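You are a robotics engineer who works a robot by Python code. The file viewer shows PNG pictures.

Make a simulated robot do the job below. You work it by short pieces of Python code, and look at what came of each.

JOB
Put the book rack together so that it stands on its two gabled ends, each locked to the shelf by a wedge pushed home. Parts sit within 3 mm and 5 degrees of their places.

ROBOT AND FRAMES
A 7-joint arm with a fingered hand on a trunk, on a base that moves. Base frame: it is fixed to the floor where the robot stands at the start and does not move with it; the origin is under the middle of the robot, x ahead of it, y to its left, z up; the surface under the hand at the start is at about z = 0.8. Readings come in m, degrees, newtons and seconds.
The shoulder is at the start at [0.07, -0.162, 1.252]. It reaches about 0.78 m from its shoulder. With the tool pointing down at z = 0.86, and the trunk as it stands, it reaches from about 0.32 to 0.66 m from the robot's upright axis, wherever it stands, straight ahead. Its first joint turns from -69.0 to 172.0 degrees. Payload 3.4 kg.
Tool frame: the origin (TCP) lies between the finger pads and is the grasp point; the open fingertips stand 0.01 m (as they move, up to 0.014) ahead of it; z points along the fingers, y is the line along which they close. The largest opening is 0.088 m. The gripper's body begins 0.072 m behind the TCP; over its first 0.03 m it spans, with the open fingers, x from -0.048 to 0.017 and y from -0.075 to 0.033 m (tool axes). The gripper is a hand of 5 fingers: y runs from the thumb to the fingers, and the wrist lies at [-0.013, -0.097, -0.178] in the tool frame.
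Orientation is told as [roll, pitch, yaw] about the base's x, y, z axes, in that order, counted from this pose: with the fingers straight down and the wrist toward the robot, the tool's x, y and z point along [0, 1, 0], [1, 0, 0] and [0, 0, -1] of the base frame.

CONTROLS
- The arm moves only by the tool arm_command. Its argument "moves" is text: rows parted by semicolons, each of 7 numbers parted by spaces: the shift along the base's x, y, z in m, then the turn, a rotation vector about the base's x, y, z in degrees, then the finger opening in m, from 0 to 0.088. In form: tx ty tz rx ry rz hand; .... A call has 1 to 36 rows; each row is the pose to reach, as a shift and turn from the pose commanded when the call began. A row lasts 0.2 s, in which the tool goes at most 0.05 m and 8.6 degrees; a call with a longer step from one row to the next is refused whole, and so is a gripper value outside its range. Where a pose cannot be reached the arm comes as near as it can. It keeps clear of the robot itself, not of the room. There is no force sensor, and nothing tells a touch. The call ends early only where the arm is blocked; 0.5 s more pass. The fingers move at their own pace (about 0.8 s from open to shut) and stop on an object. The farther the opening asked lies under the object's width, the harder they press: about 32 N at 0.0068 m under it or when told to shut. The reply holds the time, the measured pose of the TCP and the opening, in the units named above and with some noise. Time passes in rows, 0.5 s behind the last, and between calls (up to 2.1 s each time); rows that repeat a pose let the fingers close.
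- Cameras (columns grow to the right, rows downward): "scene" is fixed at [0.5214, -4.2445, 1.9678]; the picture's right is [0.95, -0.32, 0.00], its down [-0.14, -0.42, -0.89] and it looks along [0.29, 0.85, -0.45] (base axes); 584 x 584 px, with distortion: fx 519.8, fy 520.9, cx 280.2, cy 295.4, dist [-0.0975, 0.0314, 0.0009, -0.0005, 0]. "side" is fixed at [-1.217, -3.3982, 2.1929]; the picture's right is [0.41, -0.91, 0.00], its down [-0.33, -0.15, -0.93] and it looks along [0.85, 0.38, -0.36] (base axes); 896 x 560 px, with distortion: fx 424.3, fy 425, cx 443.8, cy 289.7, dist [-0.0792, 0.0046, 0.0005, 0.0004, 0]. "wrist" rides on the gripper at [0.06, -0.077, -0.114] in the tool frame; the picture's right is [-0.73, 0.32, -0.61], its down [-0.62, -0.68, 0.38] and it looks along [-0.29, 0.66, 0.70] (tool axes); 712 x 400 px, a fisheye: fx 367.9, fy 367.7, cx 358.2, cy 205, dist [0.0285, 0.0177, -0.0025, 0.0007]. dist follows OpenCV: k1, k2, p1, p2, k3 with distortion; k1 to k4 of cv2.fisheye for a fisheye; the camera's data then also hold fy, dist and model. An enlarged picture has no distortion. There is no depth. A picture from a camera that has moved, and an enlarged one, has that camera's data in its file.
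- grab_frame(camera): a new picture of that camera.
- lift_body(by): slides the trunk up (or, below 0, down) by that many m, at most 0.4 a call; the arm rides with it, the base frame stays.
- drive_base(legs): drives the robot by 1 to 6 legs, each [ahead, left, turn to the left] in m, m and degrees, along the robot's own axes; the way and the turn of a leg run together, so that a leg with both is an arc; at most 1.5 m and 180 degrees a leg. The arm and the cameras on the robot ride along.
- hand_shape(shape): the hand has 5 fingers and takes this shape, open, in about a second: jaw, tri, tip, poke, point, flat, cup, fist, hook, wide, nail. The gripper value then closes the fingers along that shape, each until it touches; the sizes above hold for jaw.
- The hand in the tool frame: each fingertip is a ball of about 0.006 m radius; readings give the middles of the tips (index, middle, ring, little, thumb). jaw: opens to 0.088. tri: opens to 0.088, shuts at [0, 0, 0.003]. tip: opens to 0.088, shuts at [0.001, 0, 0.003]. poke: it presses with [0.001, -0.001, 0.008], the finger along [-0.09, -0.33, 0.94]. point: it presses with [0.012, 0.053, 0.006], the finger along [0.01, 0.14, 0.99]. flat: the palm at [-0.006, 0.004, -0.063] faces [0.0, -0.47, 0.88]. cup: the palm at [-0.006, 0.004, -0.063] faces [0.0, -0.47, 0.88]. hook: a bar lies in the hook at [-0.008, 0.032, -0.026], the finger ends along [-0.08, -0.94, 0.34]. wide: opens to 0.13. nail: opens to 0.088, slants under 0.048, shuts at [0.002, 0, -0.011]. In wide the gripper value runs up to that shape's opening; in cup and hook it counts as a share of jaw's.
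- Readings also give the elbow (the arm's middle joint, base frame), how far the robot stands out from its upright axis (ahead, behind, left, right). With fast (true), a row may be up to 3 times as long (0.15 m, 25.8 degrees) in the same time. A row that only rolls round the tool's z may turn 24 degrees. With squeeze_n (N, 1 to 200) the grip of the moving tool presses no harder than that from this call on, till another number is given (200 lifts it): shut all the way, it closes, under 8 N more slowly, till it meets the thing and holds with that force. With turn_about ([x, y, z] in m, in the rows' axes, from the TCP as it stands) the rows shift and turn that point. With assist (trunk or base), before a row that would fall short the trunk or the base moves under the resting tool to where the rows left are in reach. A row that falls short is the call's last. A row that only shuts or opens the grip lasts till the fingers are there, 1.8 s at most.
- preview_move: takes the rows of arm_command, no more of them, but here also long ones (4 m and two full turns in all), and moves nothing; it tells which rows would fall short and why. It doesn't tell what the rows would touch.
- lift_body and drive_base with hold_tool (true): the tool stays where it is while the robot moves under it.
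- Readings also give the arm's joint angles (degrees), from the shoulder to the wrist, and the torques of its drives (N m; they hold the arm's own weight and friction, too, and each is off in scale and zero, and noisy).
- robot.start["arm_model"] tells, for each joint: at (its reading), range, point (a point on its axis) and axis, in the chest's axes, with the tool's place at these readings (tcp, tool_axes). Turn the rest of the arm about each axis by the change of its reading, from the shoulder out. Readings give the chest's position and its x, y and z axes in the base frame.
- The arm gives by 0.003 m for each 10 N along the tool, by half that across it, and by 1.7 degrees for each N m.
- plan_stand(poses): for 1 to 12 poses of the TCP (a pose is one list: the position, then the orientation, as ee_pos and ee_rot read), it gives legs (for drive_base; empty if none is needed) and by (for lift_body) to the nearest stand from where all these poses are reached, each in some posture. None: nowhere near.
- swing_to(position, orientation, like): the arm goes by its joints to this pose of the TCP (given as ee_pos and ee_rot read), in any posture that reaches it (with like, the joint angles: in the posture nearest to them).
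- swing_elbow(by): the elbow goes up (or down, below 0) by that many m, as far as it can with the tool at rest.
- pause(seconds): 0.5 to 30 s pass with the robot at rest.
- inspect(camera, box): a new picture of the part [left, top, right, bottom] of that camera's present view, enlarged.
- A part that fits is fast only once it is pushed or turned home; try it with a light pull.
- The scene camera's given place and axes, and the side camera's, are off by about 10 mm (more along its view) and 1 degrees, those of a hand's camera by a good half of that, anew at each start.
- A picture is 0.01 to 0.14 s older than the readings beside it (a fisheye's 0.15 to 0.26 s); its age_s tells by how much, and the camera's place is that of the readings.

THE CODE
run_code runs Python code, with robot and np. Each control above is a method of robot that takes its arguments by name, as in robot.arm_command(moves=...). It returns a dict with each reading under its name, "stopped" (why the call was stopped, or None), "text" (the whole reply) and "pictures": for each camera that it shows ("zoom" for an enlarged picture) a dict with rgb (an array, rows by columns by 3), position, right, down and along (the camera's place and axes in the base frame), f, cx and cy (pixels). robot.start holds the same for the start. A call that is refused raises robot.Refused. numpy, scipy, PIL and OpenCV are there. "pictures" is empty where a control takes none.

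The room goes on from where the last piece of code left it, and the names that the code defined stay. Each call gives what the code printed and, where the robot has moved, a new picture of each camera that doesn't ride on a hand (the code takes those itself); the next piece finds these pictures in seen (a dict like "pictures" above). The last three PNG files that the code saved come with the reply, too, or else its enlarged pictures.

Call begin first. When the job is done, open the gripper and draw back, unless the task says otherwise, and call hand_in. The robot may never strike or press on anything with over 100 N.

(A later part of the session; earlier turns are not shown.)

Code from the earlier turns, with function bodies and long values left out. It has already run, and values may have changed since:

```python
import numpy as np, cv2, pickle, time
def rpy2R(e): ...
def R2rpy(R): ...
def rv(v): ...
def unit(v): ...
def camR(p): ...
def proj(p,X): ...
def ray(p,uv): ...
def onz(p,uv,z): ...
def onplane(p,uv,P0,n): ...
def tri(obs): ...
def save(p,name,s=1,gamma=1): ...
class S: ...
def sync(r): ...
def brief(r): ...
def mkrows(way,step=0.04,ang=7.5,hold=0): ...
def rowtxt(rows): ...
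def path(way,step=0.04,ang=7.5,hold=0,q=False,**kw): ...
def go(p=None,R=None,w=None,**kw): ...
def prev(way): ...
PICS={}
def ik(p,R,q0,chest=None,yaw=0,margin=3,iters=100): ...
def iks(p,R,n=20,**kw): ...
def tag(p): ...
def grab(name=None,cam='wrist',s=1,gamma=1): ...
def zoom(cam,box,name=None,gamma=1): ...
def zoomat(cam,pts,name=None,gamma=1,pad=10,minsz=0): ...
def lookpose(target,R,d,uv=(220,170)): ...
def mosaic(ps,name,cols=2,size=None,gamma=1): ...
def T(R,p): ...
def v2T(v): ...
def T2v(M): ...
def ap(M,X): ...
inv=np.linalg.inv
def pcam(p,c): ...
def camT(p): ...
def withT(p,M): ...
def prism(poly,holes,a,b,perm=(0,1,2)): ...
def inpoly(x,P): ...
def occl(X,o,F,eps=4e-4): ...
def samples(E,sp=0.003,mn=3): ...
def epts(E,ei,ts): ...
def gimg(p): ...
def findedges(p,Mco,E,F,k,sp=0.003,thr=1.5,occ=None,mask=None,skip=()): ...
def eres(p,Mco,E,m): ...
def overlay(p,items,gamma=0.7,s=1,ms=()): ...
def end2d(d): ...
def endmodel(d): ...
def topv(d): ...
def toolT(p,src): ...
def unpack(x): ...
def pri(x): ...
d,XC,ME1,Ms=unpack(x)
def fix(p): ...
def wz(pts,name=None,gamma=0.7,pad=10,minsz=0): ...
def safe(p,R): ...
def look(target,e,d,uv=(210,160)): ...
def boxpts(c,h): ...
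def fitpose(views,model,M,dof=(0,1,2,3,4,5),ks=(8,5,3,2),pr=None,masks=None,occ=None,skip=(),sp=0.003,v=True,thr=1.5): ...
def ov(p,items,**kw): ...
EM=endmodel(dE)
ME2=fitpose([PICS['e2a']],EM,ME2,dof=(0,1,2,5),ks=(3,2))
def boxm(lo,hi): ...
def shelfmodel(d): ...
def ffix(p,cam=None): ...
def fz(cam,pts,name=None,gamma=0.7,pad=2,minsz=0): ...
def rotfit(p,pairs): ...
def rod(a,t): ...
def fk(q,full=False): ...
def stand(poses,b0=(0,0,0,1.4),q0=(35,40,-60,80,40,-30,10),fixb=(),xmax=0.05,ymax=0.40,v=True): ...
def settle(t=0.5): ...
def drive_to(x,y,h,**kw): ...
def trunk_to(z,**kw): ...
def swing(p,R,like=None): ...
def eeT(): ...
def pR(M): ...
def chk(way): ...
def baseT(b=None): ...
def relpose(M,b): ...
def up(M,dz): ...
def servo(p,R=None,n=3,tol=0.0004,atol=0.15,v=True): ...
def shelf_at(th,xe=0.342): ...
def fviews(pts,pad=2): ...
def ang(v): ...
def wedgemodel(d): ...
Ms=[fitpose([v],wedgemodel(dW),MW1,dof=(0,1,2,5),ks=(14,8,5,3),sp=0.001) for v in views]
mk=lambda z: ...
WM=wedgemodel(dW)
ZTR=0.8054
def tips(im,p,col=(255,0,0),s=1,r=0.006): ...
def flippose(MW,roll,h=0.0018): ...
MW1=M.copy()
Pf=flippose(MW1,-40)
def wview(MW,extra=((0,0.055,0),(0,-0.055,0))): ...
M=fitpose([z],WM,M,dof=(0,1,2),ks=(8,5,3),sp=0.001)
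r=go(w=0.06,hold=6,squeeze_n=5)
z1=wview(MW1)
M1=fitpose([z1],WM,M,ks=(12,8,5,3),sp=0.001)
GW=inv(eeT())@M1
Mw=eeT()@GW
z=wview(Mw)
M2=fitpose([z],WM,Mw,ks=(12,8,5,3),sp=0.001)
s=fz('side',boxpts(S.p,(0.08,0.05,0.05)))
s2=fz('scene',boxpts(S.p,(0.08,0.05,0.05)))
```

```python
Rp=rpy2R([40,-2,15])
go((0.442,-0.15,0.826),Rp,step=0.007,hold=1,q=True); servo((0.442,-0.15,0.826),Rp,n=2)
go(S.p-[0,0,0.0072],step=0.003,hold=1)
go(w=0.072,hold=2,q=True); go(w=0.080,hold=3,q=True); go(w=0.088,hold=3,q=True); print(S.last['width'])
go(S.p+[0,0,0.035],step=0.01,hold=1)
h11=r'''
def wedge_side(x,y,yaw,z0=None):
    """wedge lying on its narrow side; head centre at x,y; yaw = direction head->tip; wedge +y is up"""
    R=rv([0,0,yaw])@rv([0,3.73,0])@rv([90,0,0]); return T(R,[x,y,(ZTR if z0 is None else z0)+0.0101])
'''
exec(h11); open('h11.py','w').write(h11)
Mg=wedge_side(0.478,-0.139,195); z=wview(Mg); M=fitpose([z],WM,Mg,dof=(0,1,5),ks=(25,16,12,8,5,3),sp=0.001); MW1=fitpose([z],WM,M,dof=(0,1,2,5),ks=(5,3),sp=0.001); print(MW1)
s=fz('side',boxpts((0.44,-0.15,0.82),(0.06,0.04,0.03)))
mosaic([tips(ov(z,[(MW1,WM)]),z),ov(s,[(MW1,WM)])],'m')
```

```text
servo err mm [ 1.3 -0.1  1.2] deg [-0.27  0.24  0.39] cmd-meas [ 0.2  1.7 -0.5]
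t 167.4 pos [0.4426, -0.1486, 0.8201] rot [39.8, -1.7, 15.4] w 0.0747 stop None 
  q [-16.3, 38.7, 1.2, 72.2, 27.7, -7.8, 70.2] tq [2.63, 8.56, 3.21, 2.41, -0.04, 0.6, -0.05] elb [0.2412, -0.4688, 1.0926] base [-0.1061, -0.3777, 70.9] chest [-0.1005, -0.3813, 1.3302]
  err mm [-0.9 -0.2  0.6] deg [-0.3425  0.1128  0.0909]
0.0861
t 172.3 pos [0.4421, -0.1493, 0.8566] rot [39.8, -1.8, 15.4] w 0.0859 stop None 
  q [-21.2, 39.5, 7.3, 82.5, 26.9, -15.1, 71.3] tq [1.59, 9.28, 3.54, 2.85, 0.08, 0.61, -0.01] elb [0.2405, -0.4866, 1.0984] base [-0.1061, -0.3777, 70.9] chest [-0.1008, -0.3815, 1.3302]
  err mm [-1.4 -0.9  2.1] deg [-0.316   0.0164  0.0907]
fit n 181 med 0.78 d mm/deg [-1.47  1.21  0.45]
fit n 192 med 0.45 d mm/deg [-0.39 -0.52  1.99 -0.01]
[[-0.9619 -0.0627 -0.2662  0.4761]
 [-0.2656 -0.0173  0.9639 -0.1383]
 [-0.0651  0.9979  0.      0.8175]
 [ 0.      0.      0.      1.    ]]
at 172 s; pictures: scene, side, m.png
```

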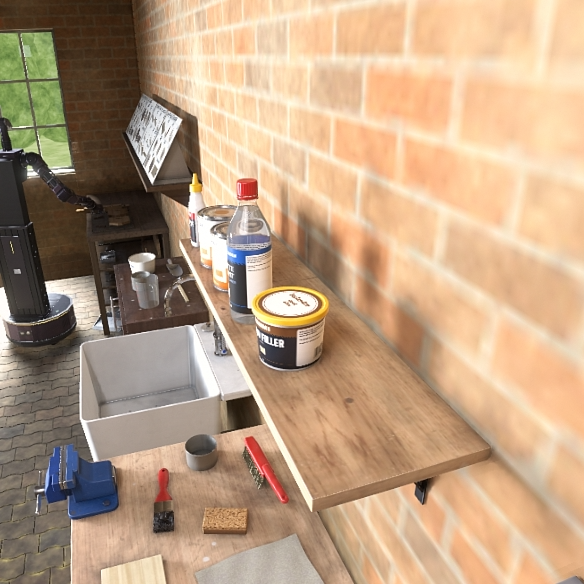

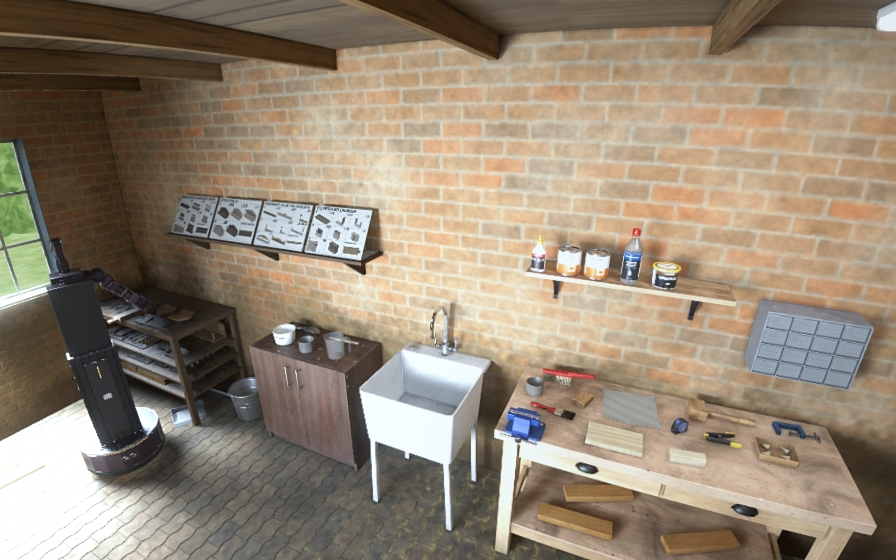

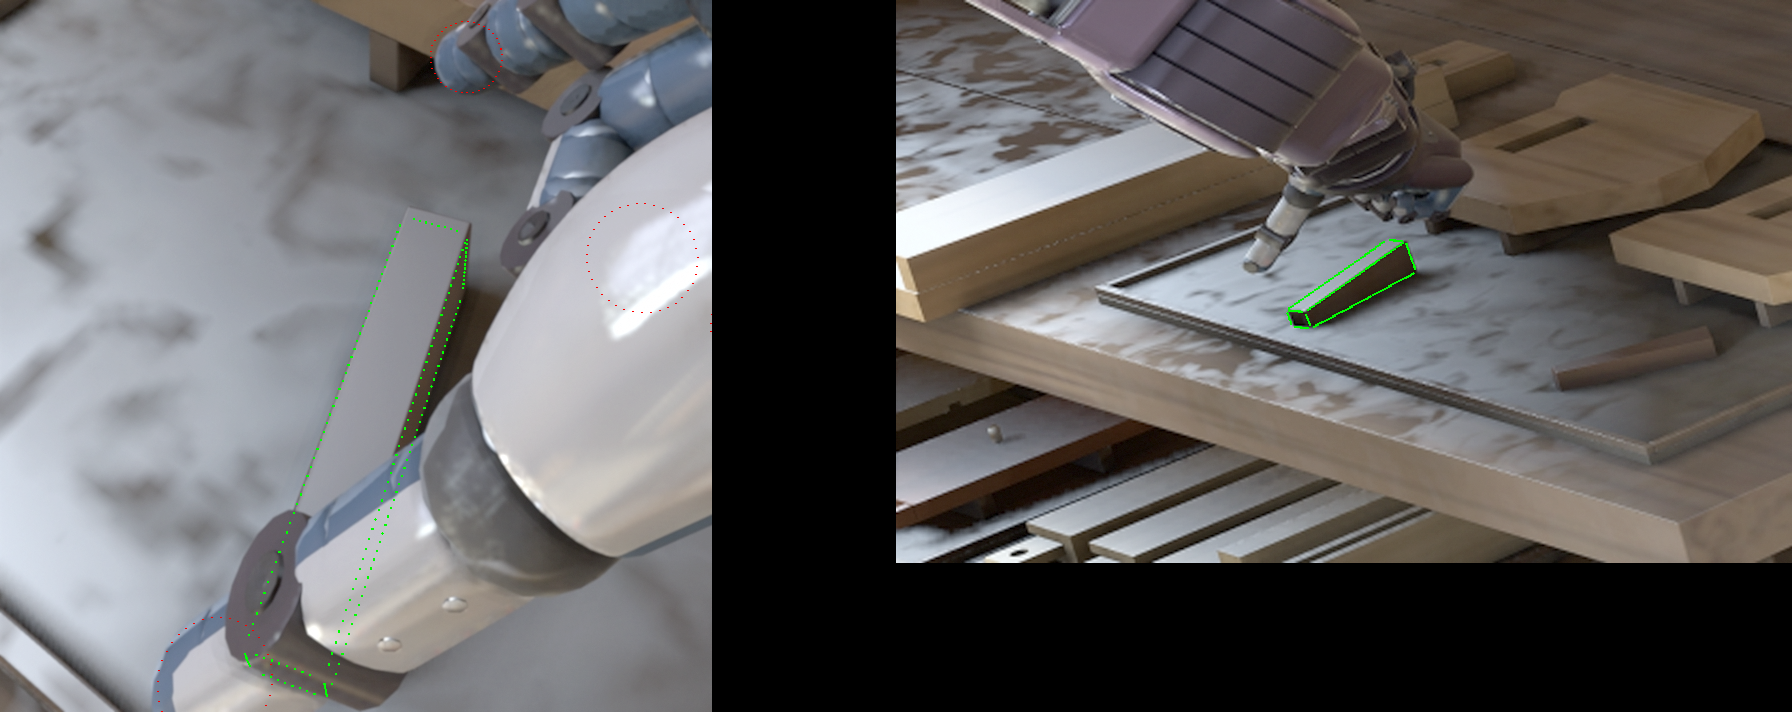

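```python
go(S.p+[-0.02,0,0.12],rpy2R([10,0,40]),q=True)
r=robot.hand_shape(shape='jaw'); S.w=0.088; S.last=r
# battens
e=PICS['c7']; e=withT(e,ME1@inv(Ms[7])) if False else fix(e)
for uv in [(166,366),(182,384),(313,546),(329,567)]: print('batten foot',ap(inv(ME1),onz(e,uv,ZTR))*1000)
h12=r'''
def end_tilt(ME,a,vb=0.053):
    """pose of a lying end whose gable is lifted so that it tilts by a degrees"""
    a1=np.degrees(np.arcsin(0.0177/vb)); M=ME.copy()
    def rot(M,v,ang):
        P=ap(M,[0,v,0.009]); R=rv(-ang*ME[:3,0]); return T(R,P-R@P)@M
    M=rot(M,vb,min(a,a1))
    if a>a1: M=rot(M,0,a-a1)
    return M
def scoop(ME,al,tipw,yt):
    """tool pose with the fingertip line (tool y=yt,z=.003) at world point tipw"""
    R=rv(-al*ME[:3,0])@np.c_[ME[:3,0],ME[:3,2],-ME[:3,1]]
    return T(R,np.array(tipw)-R@[-0.002,yt,0.003])
'''
exec(h12); open('h12.py','w').write(h12)
ME=ME2
tipat=lambda a,v=0.156: ap(end_tilt(ME,a),[0,v,0.015])
P1=scoop(ME,30,ap(ME,[0,0.195,0.0165]),0.029); P2=scoop(ME,30,ap(ME,[0,0.156,0.0165]),0.029); P3=scoop(ME,30,tipat(30),0.015); P4=scoop(ME,60,tipat(60),0.015)
P5=T(rpy2R([0,10,-50]),[0.54,-0.33,1.05]); P6=T(rpy2R([0,0,0]),[0.48,-0.33,1.06])
for P in (P1,P2,P3,P4): print(P[:3,3],R2rpy(P[:3,:3]),np.linalg.det(P[:3,:3]))
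for q0 in ((50,40,-70,70,60,-60,100),(50,50,-90,70,-90,60,-80),(70,60,-120,70,-20,50,-140)):
    b,Q=stand([pR(P) for P in (P1,P3,P4,P5,P6)],b0=(0.03,-0.25,0,1.3),q0=q0)
```

```text
batten foot [-72.8299  47.823   26.7405]
batten foot [-72.4591  54.9285  26.7405]
batten foot [-72.2237 117.8122  26.7405]
batten foot [-72.4269 125.8107  26.7405]
[ 0.5909 -0.4555  0.8424] [  0.      60.     -90.2974] 1.0000000000000002
[ 0.5911 -0.4165  0.8424] [  0.      60.     -90.2974] 1.0000000000000002
[ 0.5911 -0.4086  0.8929] [  0.      60.     -90.2974] 1.0000000000000002
[ 0.5914 -0.3471  0.9478] [  0.      30.     -90.2974] 0.9999999999999993
base [ 0.041 -0.257 -5.959  1.197] cost 10.47 margin [43. 35. 23. 16. 50.  5. 35.]
[[  73.   34.  -97.   53.  113.  -64.   95.]
 [  82.   34. -104.   66.  114.  -62.  108.]
 [ 102.   14. -123.   73.  107.  -71.  137.]
 [ 122.   12. -124.   98.   95.  -76.  122.]
 [ 127.   27. -123.  128.   67.  -61.  101.]]
base [ 0.05  -0.596 43.729  1.4  ] cost 8.62 margin [ 69.  37.   6.  40.  44.   3. 114.]
[[  36.   41.  -76.   49.  -80.   30.  -58.]
 [  47.   44.  -88.   62.  -88.   31.  -38.]
 [  71.   24. -112.   49.  -86.   62.  -18.]
 [  91.   18. -128.   73.  -92.   78.  -29.]
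 [ 101.   14. -141.  104. -120.   69.  -33.]]
base [ 0.05  -0.596 43.735  1.4  ] cost 8.62 margin [ 69.  37.   6.  40.  44.   3. 114.]
[[  36.   41.  -76.   49.  -80.   30.  -58.]
 [  47.   44.  -88.   62.  -88.   31.  -38.]
 [  71.   24. -112.   49.  -86.   62.  -18.]
 [  91.   18. -128.   73.  -92.   78.  -29.]
 [ 101.   14. -141.  104. -120.   69.  -33.]]
at 175 s; pictures: scene, side
```

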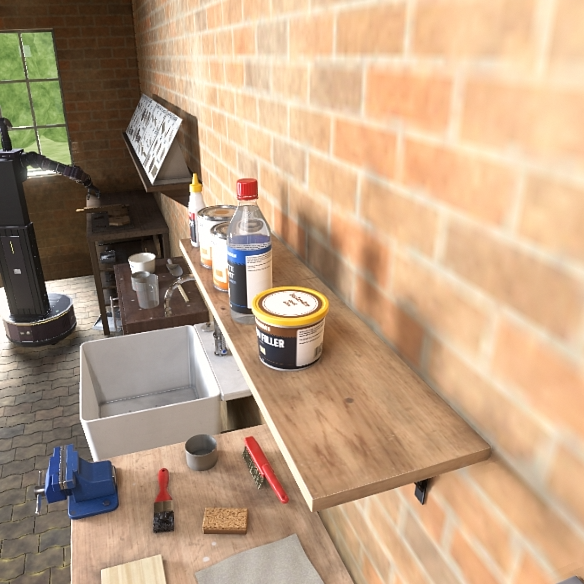

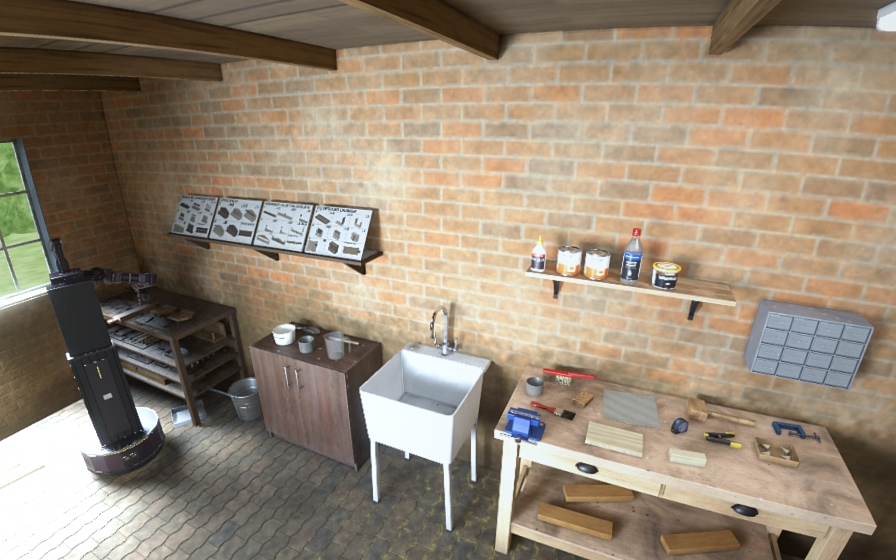

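```python
h12=h12.replace("vb=0.053","vb=0.048"); exec(h12); open('h12.py','w').write(h12)
P3=scoop(ME,30,tipat(30),0.015); P4=up(scoop(ME,45,tipat(45),0.015),0.05)
Ps=[P1,P3,P4,T(rpy2R([0,42,-45]),[0.56,-0.38,0.99]),T(rpy2R([0,38,5]),[0.54,-0.38,1.0]),T(rpy2R([0,30,50]),[0.52,-0.36,1.01]),T(rpy2R([0,10,90]),[0.47,-0.33,1.03])]
for q0,b0 in (((50,40,-70,70,90,-50,60),(0.03,-0.3,0,1.35)),((50,50,-90,70,-90,50,-20),(0.03,-0.4,20,1.35))):
    b,Q=stand([pR(P) for P in Ps],b0=b0,q0=q0)
Pi=[T(rpy2R([0,0,180]),[x,0.123,0.912]) for x in (0.22,0.32)]
for q0 in ((30,40,-50,80,70,-40,-60),(40,50,-90,80,-50,50,80)):
    b,Q=stand([pR(P) for P in Pi],b0=(0.0,-0.3,80,1.35),q0=q0)
```

```text
base [ 0.05  -0.452 62.572  1.43 ] cost 8.27 margin [40. 59. 91. 25. 76. 10. 31.]
[[-14.  39.  12.  41.  88. -49.  84.]
 [-22.  41.  14.  66.  77. -51. 109.]
 [-25.  49.  16.  91.  58. -71. 141.]
 [-26.  71.  -5.  92.  74. -58. 109.]
 [ -7.  79. -30.  96.  73. -56.  71.]
 [  9.  81. -48. 106.  62. -51.  43.]
 [  8.  88. -56. 119.  44. -25.  26.]]
base [  0.052  -0.745 103.147   1.441] cost 833.63 margin [  43.   49. -113.   15.   64.    4.   63.]
[[  -4.   50.  -73.   17.   26.   34. -109.]
 [   4.   64.  -85.   37.   30.   27. -106.]
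 [  50.   82. -127.   61.  -13.   22.  -60.]
 [  94.   87. -162.   73.  -49.   23.  -72.]
 [  81.   47. -214.   70. -100.  -41.  -18.]
 [  46.   26. -260.   61.  -45.  -77.  -38.]
 [ 127.   94. -178.   93.   43.  -16.   50.]]
base [ 0.05  -0.112 78.784  1.43 ] cost 0.61 margin [79. 73. 82. 44. 68. 30. 75.]
[[ 16.  50. -65. 100.  78. -46. -74.]
 [ 13.  57. -56.  90.  96. -51. -97.]]
base [  0.05   -0.287 111.965   1.43 ] cost 0.3 margin [ 77.  79.  74.  62. 118.  36.  97.]
[[ 22.  67. -73.  79. -46.  30.  75.]
 [ 11.  68. -61.  64. -34.  45.  56.]]
at 175 s; pictures: none, as the robot has not moved
```

```python
trunk_to(1.42); drive_to(0.04,-0.45,58)
H=up(P1,0.12); H[1,3]-=0.03
q,e,_=ik(*pR(H),[-14,45,12,60,88,-49,84]); print(q,e)
swing(*pR(H),like=q)
go(w=0.046,hold=4,q=True); print(S.last['fingertips'])
chk([pR(P) for P in [P1,P2]+Ps[1:]])
z=wz(ap(ME,boxpts((0,0.1,0),(0.08,0.1,0.01))))
M=fitpose([z],EM,ME,dof=(0,1,2,5),ks=(10,6,4,3))
s=fz('side',boxpts((0.59,-0.45,0.92),(0.1,0.13,0.13)))
mosaic([tips(ov(z,[(M,EM)]),z),ov(s,[(M,EM)])],'m')
```

```text
t 180.4 pos [0.6111, -0.3497, 1.0666] rot [9.9, 0.1, 26.5] w 0.0863 stop None 
  q [-34.4, 71.2, 10.8, 111.0, 35.3, -45.1, 68.0] tq [3.14, 9.3, 5.11, 1.48, -0.27, 0.3, -0.01] elb [0.4522, -0.6634, 1.3235] base [0.0473, -0.4561, 58.0] chest [0.0487, -0.4545, 1.4189]
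[-42.1443  51.6896  22.4992  81.7494  87.5374 -51.4974 111.9827] 0.00019864892143331772
t 182.6 pos [0.5895, -0.4847, 0.9632] rot [-0.2, 60.1, -90.4] w 0.0863 stop None 
  q [-42.4, 52.1, 22.5, 82.5, 87.4, -51.4, 112.7] tq [0.12, 9.21, 4.45, 1.23, 0.21, 0.06, -0.05] elb [0.378, -0.6985, 1.2657] base [0.0473, -0.4561, 58.0] chest [0.0486, -0.4561, 1.4185]
[[0.0053, 0.0286, 0.0035], [-0.0086, 0.029, 0.0028], [-0.0223, 0.0295, -0.0008], [-0.035, 0.0302, -0.0102], [0.0001, -0.0299, 0.0029]]
would fall short: row 8 (row 8: joint 6, 7 at its end (1 is at the shoulder); short by 0.031 m and 156.0 degrees; another posture of the arm reaches the last pose; with assist the robot looks for a place from which the rows are in reach)
fit n 336 med 0.3 d mm/deg [-1.38  0.64  0.21  0.01]
at 185 s; pictures: scene, side, m.png
```

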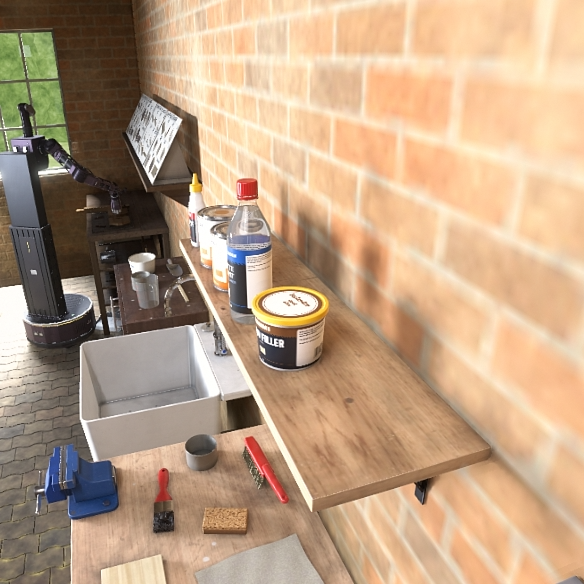

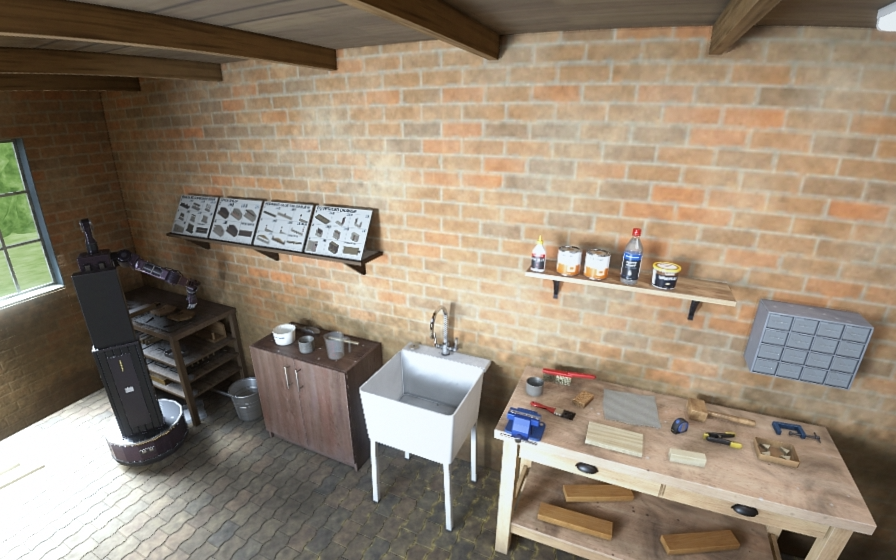

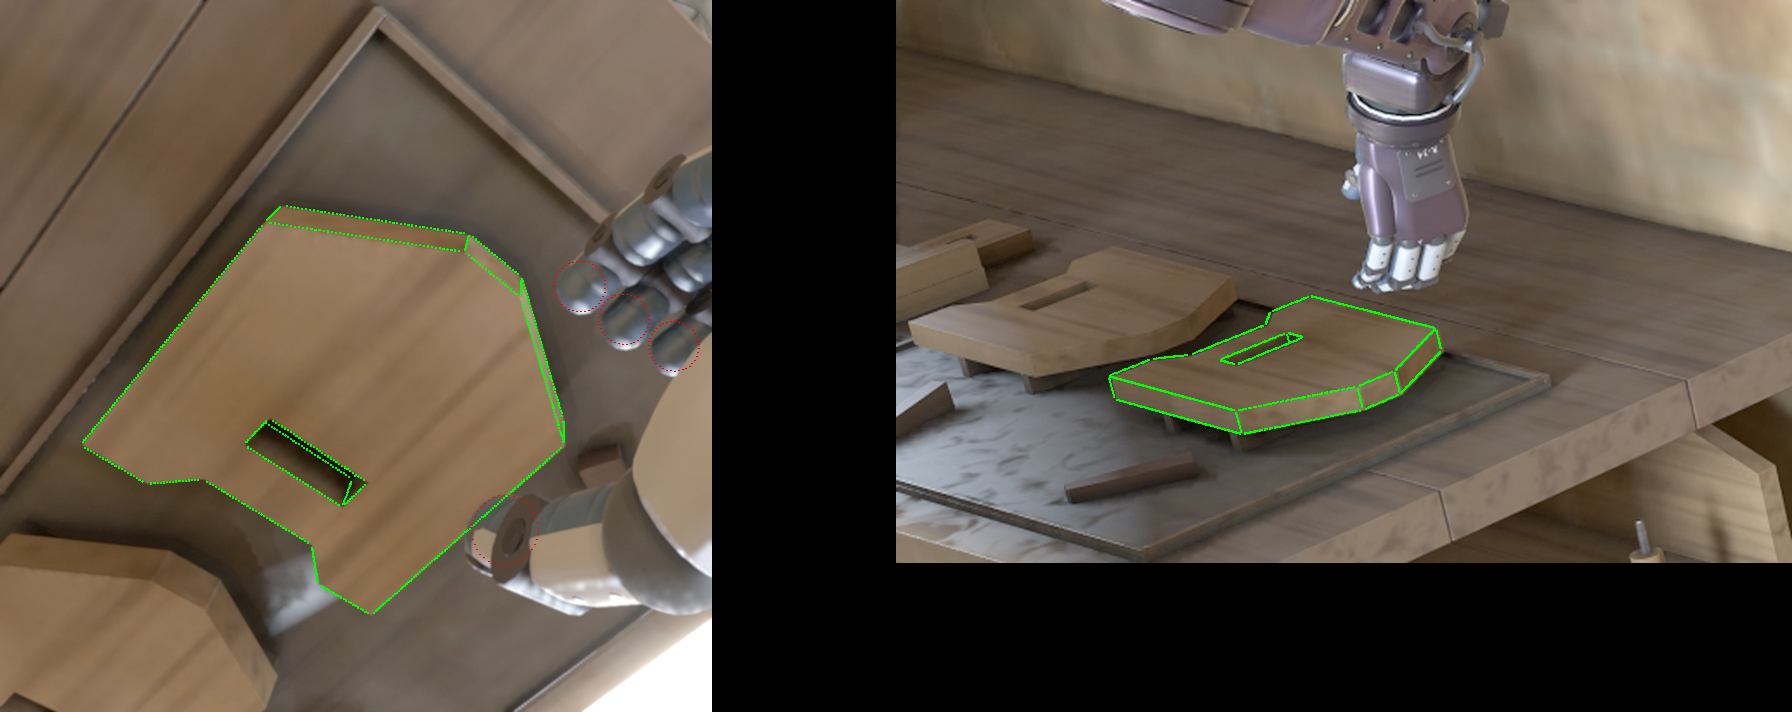

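```python
print('rim',onz(z,(380,10),0.809),onz(z,(382,35),0.8054),onz(z,(600,222),0.8054))
ME=M.copy()
Pa=scoop(ME,30,ap(ME,[0,0.192,0.0165-0.012]),0.029)
go(*pR(up(Pa,0.03)),step=0.025,q=True); go(*pR(Pa),step=0.01,hold=1,q=True); servo(*pR(Pa))
Pb=scoop(ME,30,ap(ME,[0,0.185,0.0165-0.002]),0.029)
go(S.p+Pb[:3,3]-Pa[:3,3],step=0.004,hold=1)
z=wz(ap(ME,boxpts((0,0.13,0),(0.08,0.07,0.01))))
M=fitpose([z],EM,ME,dof=(0,1,2,5),ks=(10,6,4,3)); print(ap(inv(M)@eeT(),S.last['fingertips'])*1000)
s=fz('side',boxpts((0.59,-0.45,0.84),(0.05,0.06,0.04)))
mosaic([tips(ov(z,[(M,EM)]),z),s],'m')
```

```text
rim [ 0.68   -0.4875  0.809 ] [ 0.6744 -0.4801  0.8054] [ 0.5609 -0.4815  0.8054]
servo err mm [-1.7  0.8  1.5] deg [0.2  0.25 0.32] cmd-meas [ 0.5 -0.8  0.1]
t 190.7 pos [0.5907, -0.4445, 0.8461] rot [-0.4, 60.2, -90.4] w 0.0458 stop None 
  q [-12.4, 41.1, 4.6, 51.1, 83.2, -48.3, 94.9] tq [1.29, 10.43, 3.13, 1.99, 0.21, -0.02, 0.02] elb [0.3823, -0.6073, 1.1875] base [0.0473, -0.4561, 58.0] chest [0.0486, -0.4555, 1.4185]
  err mm [ 2.322   0.2777 -0.0933] deg [-0.1995  0.0976  0.0368]
fit n 311 med 0.31 d mm/deg [1.97 0.05 0.28 0.08]
[[  6.1914 184.0001  13.2886]
 [ -7.7062 184.8456  13.2396]
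 [-21.3919 188.2567  11.8369]
 [-34.0536 196.7975   7.7288]
 [  1.0879 155.4626 -37.7919]]
at 191 s; pictures: scene, side, m.png
```

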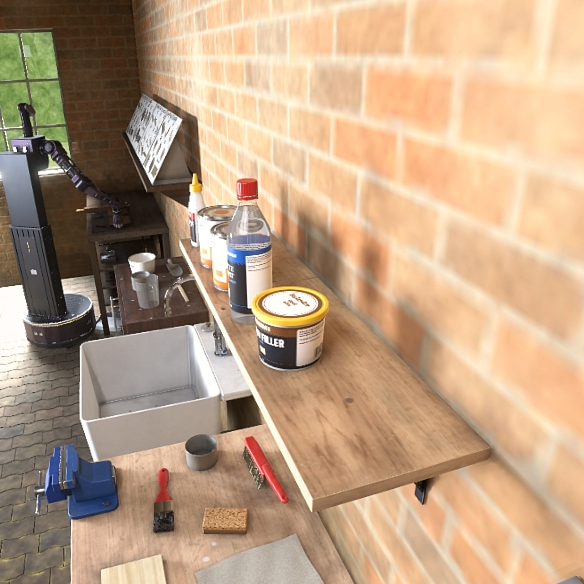

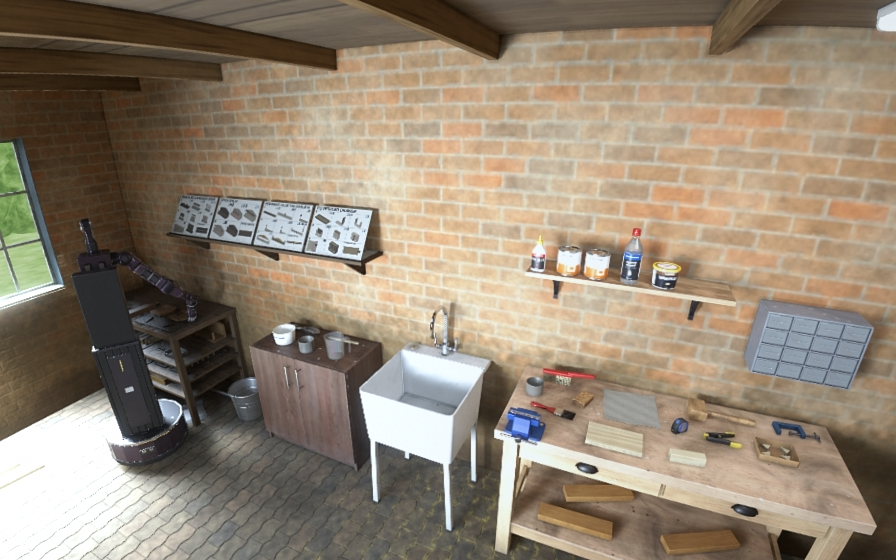

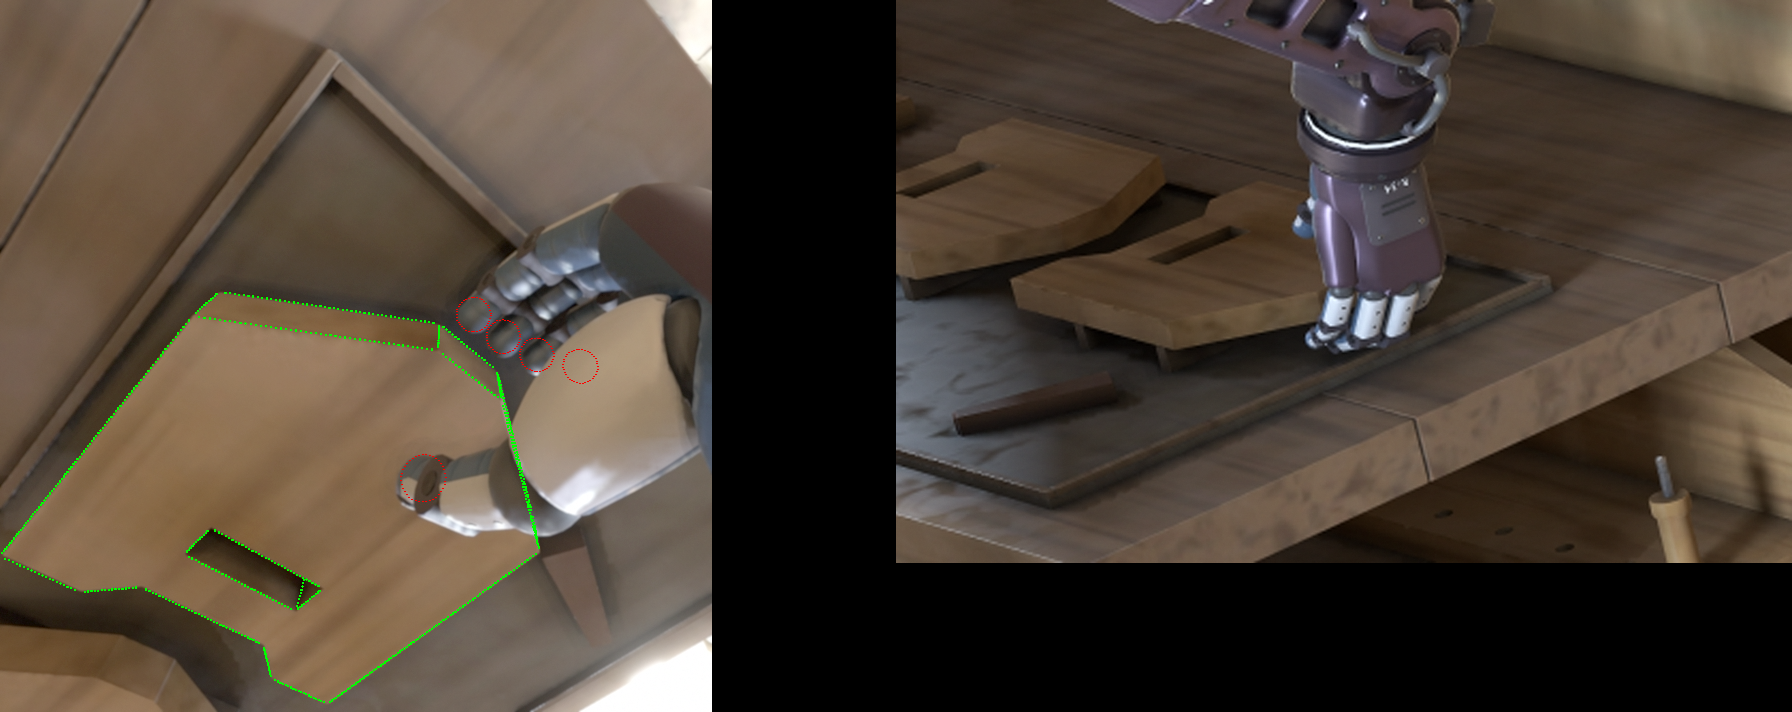

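```python
ME=M.copy()
def endview(ME,dof=(0,1,2,3,4,5),ks=(10,6,4,3)):
    z=wz(ap(ME,boxpts((0,0.1,0),(0.08,0.1,0.01)))); M=fitpose([z],EM,ME,dof=dof,ks=ks)
    print('tips',np.round(ap(inv(M)@eeT(),S.last['fingertips'])*1000,1).tolist()); return z,M
go(S.p+[0,0.001,-0.0034],step=0.002,hold=1); print(S.last['fingertips'])
go(S.p+[0,0.012,0],step=0.003,hold=1); print(S.last['fingertips'])
z,M=endview(ME)
if np.linalg.norm(M[:3,3]-ME[:3,3])<0.003:
    go(S.p+[0,0.015,0],step=0.003,hold=1); print(S.last['fingertips']); z,M=endview(ME)
s=fz('side',boxpts((0.59,-0.42,0.84),(0.06,0.08,0.04)))
mosaic([tips(ov(z,[(M,EM)]),z),ov(s,[(M,EM)])],'m')
```

```text
t 191.8 pos [0.5898, -0.4452, 0.8437] rot [0.0, 59.9, -90.3] w 0.0444 stop None 
  q [-11.4, 40.9, 4.4, 49.4, 83.2, -48.3, 94.0] tq [1.09, 7.02, 0.63, 0.78, -0.21, -0.11, -0.01] elb [0.3812, -0.6052, 1.1877] base [0.0473, -0.4561, 58.0] chest [0.0456, -0.4558, 1.418]
  err mm [ 1.422  -1.4223  0.9067] deg [-0.5006 -0.0997 -0.2104]
[[0.0053, 0.0286, 0.0035], [-0.0086, 0.0248, 0.003], [-0.0223, 0.0295, -0.0008], [-0.035, 0.0302, -0.0102], [0.0001, -0.0299, 0.0029]]
t 193.4 pos [0.5906, -0.4346, 0.8438] rot [0.0, 59.8, -90.2] w 0.0469 stop None 
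  q [-10.4, 40.7, 3.3, 50.5, 81.5, -48.0, 96.6] tq [1.98, 6.38, 1.45, 1.15, 0.26, -0.02, -0.06] elb [0.3815, -0.5993, 1.1842] base [0.0473, -0.4561, 58.0] chest [0.0473, -0.4568, 1.4183]
  err mm [ 2.222  -2.8223  1.0067] deg [-0.6005 -0.0999 -0.1103]
[[0.0049, 0.029, 0.0028], [-0.0089, 0.0302, 0.0036], [-0.0223, 0.0295, -0.0008], [-0.035, 0.0302, -0.0102], [0.0001, -0.0299, 0.0029]]
fit n 279 med 0.13 d mm/deg [-0.81  0.39 -0.81 -0.14  0.12  0.07]
tips [[6.3, 175.5, 15.1], [-7.5, 175.4, 16.6], [-20.9, 178.8, 13.8], [-33.6, 187.3, 9.7], [1.5, 145.9, -35.8]]
t 194.9 pos [0.5897, -0.419, 0.8429] rot [0.0, 60.1, -90.3] w 0.0454 stop None 
  q [-8.9, 40.1, 2.1, 51.3, 79.8, -47.7, 98.9] tq [3.33, 7.93, 2.01, 1.58, 0.39, -0.07, -0.09] elb [0.382, -0.5908, 1.1825] base [0.0473, -0.4561, 58.0] chest [0.0468, -0.4565, 1.4181]
  err mm [ 1.322  -2.2223  0.1067] deg [-0.3006 -0.1004 -0.2105]
[[0.0056, 0.0276, 0.0029], [-0.0098, 0.0289, 0.0039], [-0.0223, 0.0295, -0.0008], [-0.035, 0.0302, -0.0102], [0.0001, -0.0299, 0.0029]]
fit n 220 med 0.42 d mm/deg [ 0.54  2.69  1.11  0.16 -0.67 -0.7 ]
tips [[6.7, 161.3, 16.0], [-8.7, 161.2, 17.5], [-21.2, 165.7, 15.5], [-33.7, 174.3, 11.2], [1.5, 132.5, -33.8]]
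at 195 s; pictures: scene, side, m.png
```

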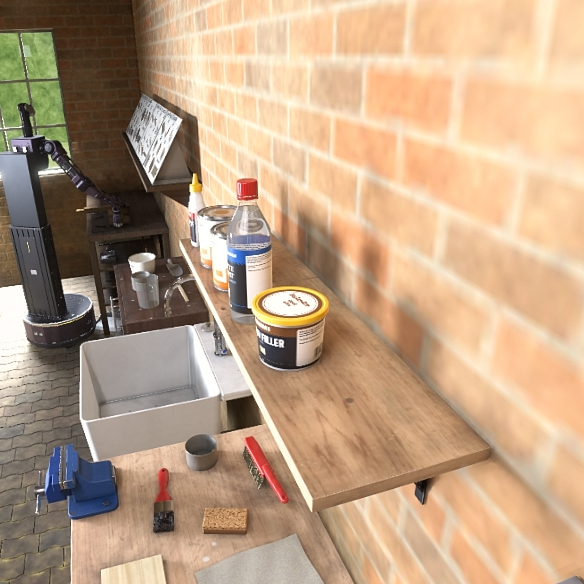

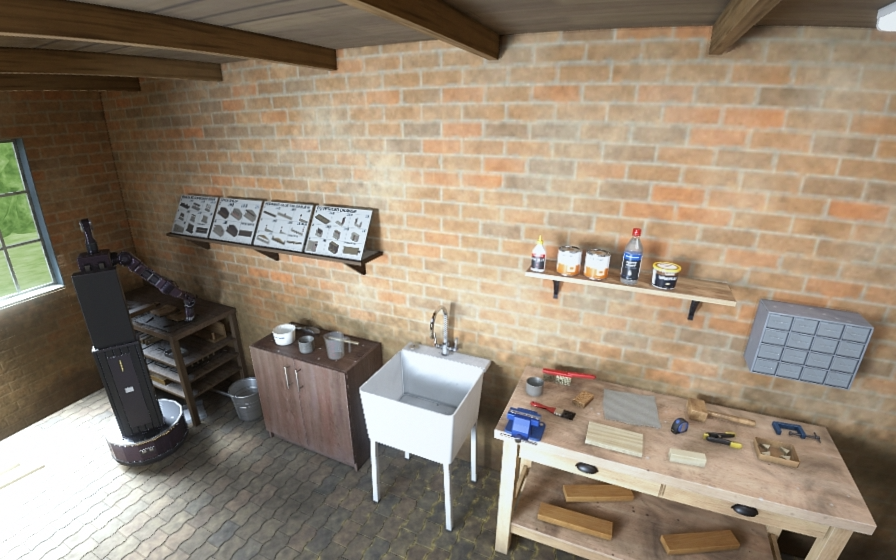

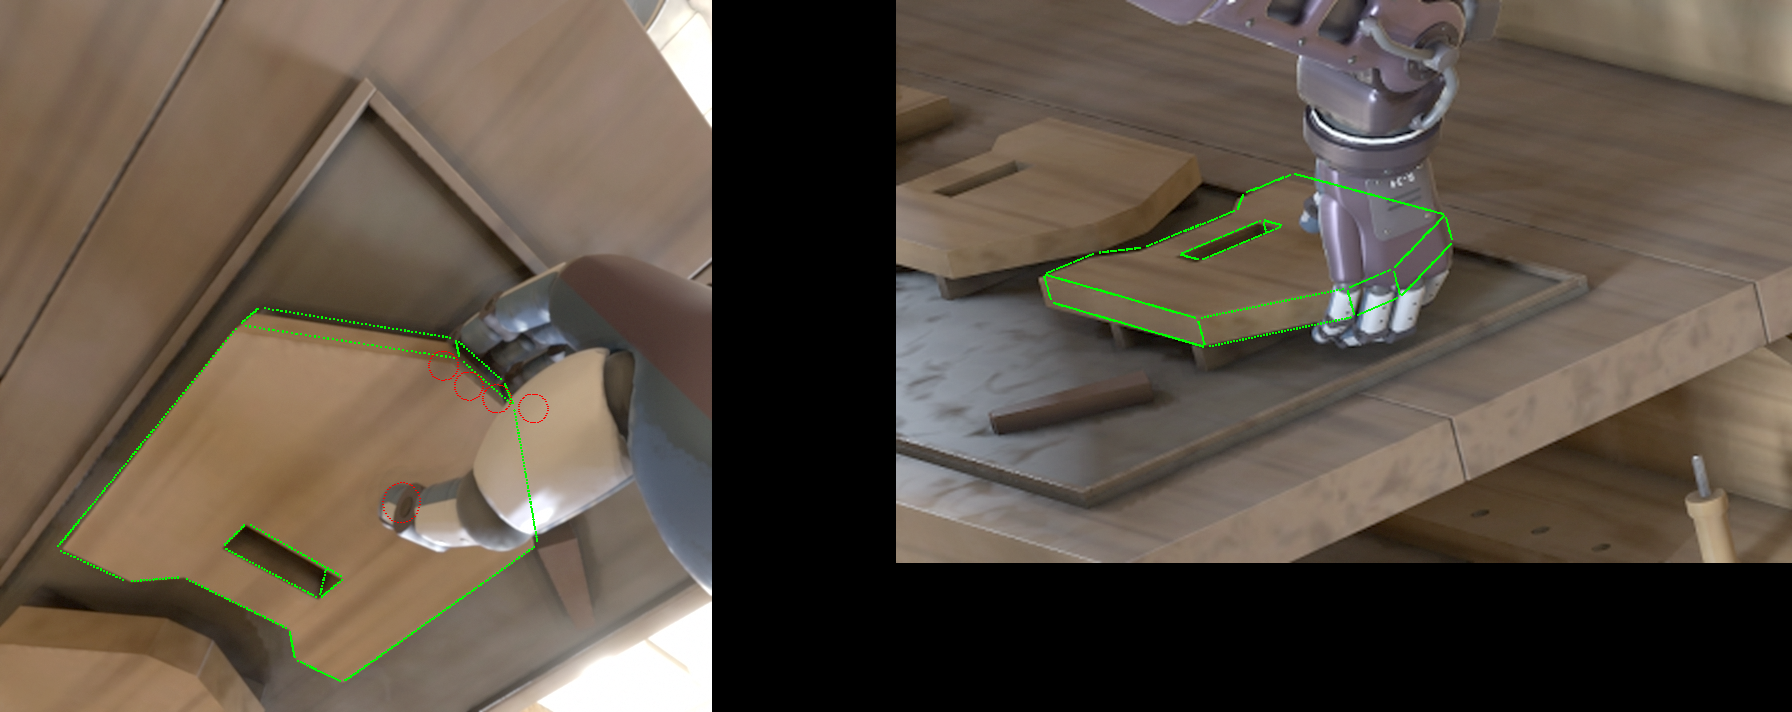

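```python
go(S.p+[0,0.006,0.0005],step=0.003,hold=1,q=True)
z,M=endview(ME,dof=(0,1,2,5),ks=(14,10,6,4,3)); z,M=endview(M,ks=(4,3)); print(M[:3,3]-ME[:3,3])
MEl=ME.copy(); MEl[:2,3]=M[:2,3]
t0=ap(inv(MEl)@eeT(),[-0.002,0.029,0.003]); print(t0)
p0=S.p.copy(); tip0=ap(MEl,t0)
way=[(p0+ap(end_tilt(MEl,a),[t0[0],t0[1],0.015])-tip0,None,None) for a in (0,5,10,15,20,25)]
path(way,step=0.005,hold=1)
z,M=endview(end_tilt(MEl,25),ks=(20,14,10,6,4,3))
print('tilt',np.degrees(np.arcsin(M[2,1])), M[:3,3])
s=fz('side',boxpts((0.59,-0.38,0.86),(0.06,0.1,0.06)))
mosaic([tips(ov(z,[(M,EM)]),z),ov(s,[(M,EM)])],'m')
```

```text
fit n 169 med 0.76 d mm/deg [-1.93  1.41  1.64  0.88]
tips [[4.9, 152.9, 18.9], [-9.5, 153.1, 18.8], [-22.5, 156.7, 16.3], [-35.3, 165.0, 12.2], [0.5, 124.4, -33.5]]
fit n 198 med 0.48 d mm/deg [0.02 1.26 0.09 1.6  0.54 0.13]
tips [[4.6, 154.6, 14.7], [-9.8, 154.8, 14.7], [-22.7, 158.3, 12.1], [-35.6, 166.5, 8.0], [-0.2, 124.7, -36.9]]
[-0.0019  0.0027  0.0017]
[0.0002 0.1548 0.0161]
t 198.9 pos [0.5898, -0.4023, 0.8927] rot [-0.1, 60.4, -90.2] w 0.0463 stop None 
  q [-17.1, 45.1, 4.0, 69.4, 75.9, -49.6, 114.8] tq [2.89, 10.56, 3.65, 2.14, 0.26, 0.09, 0.02] elb [0.3861, -0.6284, 1.204] base [0.0473, -0.4561, 58.0] chest [0.0479, -0.4556, 1.4181]
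  err mm [ 1.3898 -0.1042  0.0505] deg [-0.0003 -0.052  -0.0239]
fit n 274 med 0.11 d mm/deg [-0.22  6.72  2.03  1.34  0.25  0.81]
tips [[4.9, 159.1, 16.1], [-9.5, 159.4, 15.9], [-22.7, 162.9, 15.6], [-35.5, 172.1, 15.3], [-0.0, 153.3, -43.1]]
tilt 23.656398244306608 [ 0.5883 -0.2618  0.8163]
at 199 s; pictures: scene, side, m.png
```

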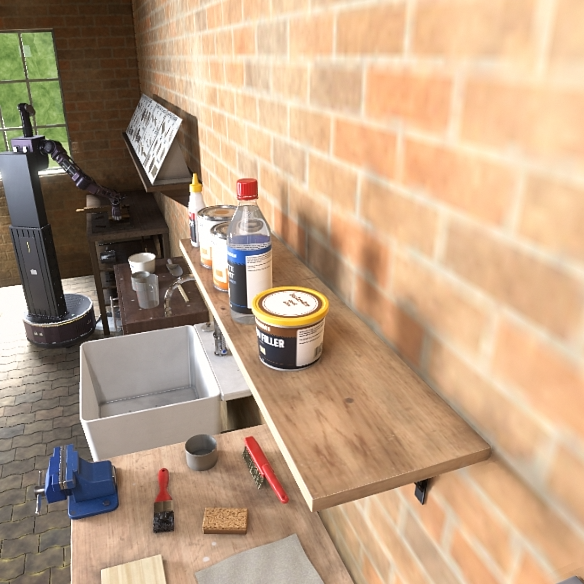

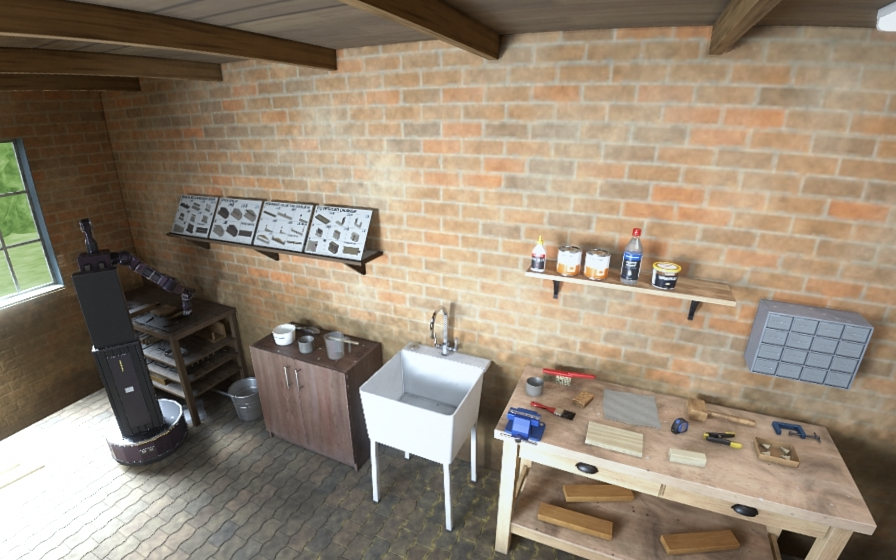

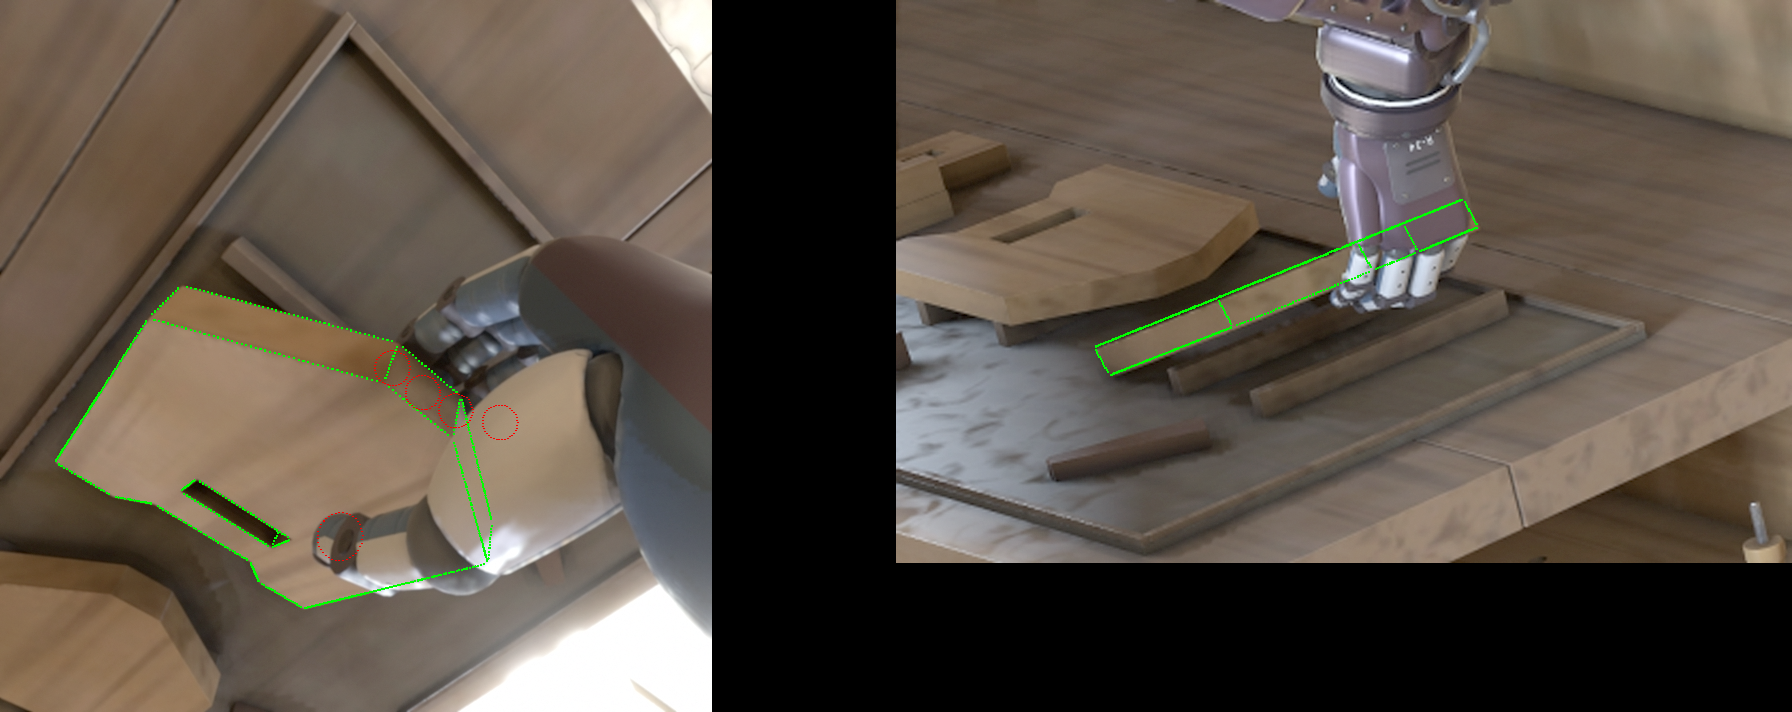

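```python
go(S.p-M[:3,1]*0.007,step=0.0035,hold=1,q=True)
z,M=endview(M,ks=(14,10,6,4,3))
go(w=0.024,hold=2,q=True,squeeze_n=200); r=go(w=0.0,hold=4); print(r['fingertips'])
Mg=end_tilt(MEl,29); Mg[:3,3]=M[:3,3]
z,M=endview(Mg,ks=(24,16,10,6,4,3)); print('tilt',np.degrees(np.arcsin(M[2,1])), M[:3,3]); print(inv(eeT())@M)
tips(ov(z,[(M,EM)]),z).save('m.png')
```

```text
fit n 271 med 0.15 d mm/deg [-0.27  4.05 -1.17  0.52 -0.03  0.29]
tips [[5.3, 159.1, 16.3], [-9.1, 159.4, 16.1], [-22.3, 162.8, 15.7], [-35.1, 172.0, 15.3], [0.6, 152.9, -42.8]]
t 202.6 pos [0.5909, -0.3983, 0.89] rot [0.2, 60.4, -90.1] w 0.0146 stop None 
  q [-15.5, 44.6, 3.1, 68.4, 75.1, -49.6, 114.9] tq [2.62, 10.33, 4.04, 2.56, 0.39, 0.19, 0.05] elb [0.3875, -0.6265, 1.2008] base [0.0473, -0.4561, 58.0] chest [0.0478, -0.4555, 1.4181]
  err mm [ 2.5693 -2.5155  0.1592] deg [-0.0007 -0.2002 -0.1847]
[[0.0056, 0.0148, 0.0033], [-0.0105, 0.0161, 0.0033], [-0.0227, 0.017, -0.0003], [-0.036, 0.0121, -0.0098], [0.0, -0.0093, 0.0006]]
fit n 290 med 0.15 d mm/deg [1.63 3.45 1.14 2.56 0.38 0.43]
tips [[5.9, 159.3, 13.0], [-10.2, 159.2, 14.4], [-22.4, 162.7, 15.1], [-35.8, 171.8, 9.8], [0.2, 160.6, -11.2]]
tilt 26.443255359415158 [ 0.5896 -0.2543  0.8163]
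[[ 0.9999  0.0115 -0.0036 -0.0021]
 [ 0.0029  0.0551  0.9985 -0.007 ]
 [ 0.0116 -0.9984  0.055   0.1616]
 [ 0.      0.      0.      1.    ]]
at 203 s; pictures: scene, side, m.png
```

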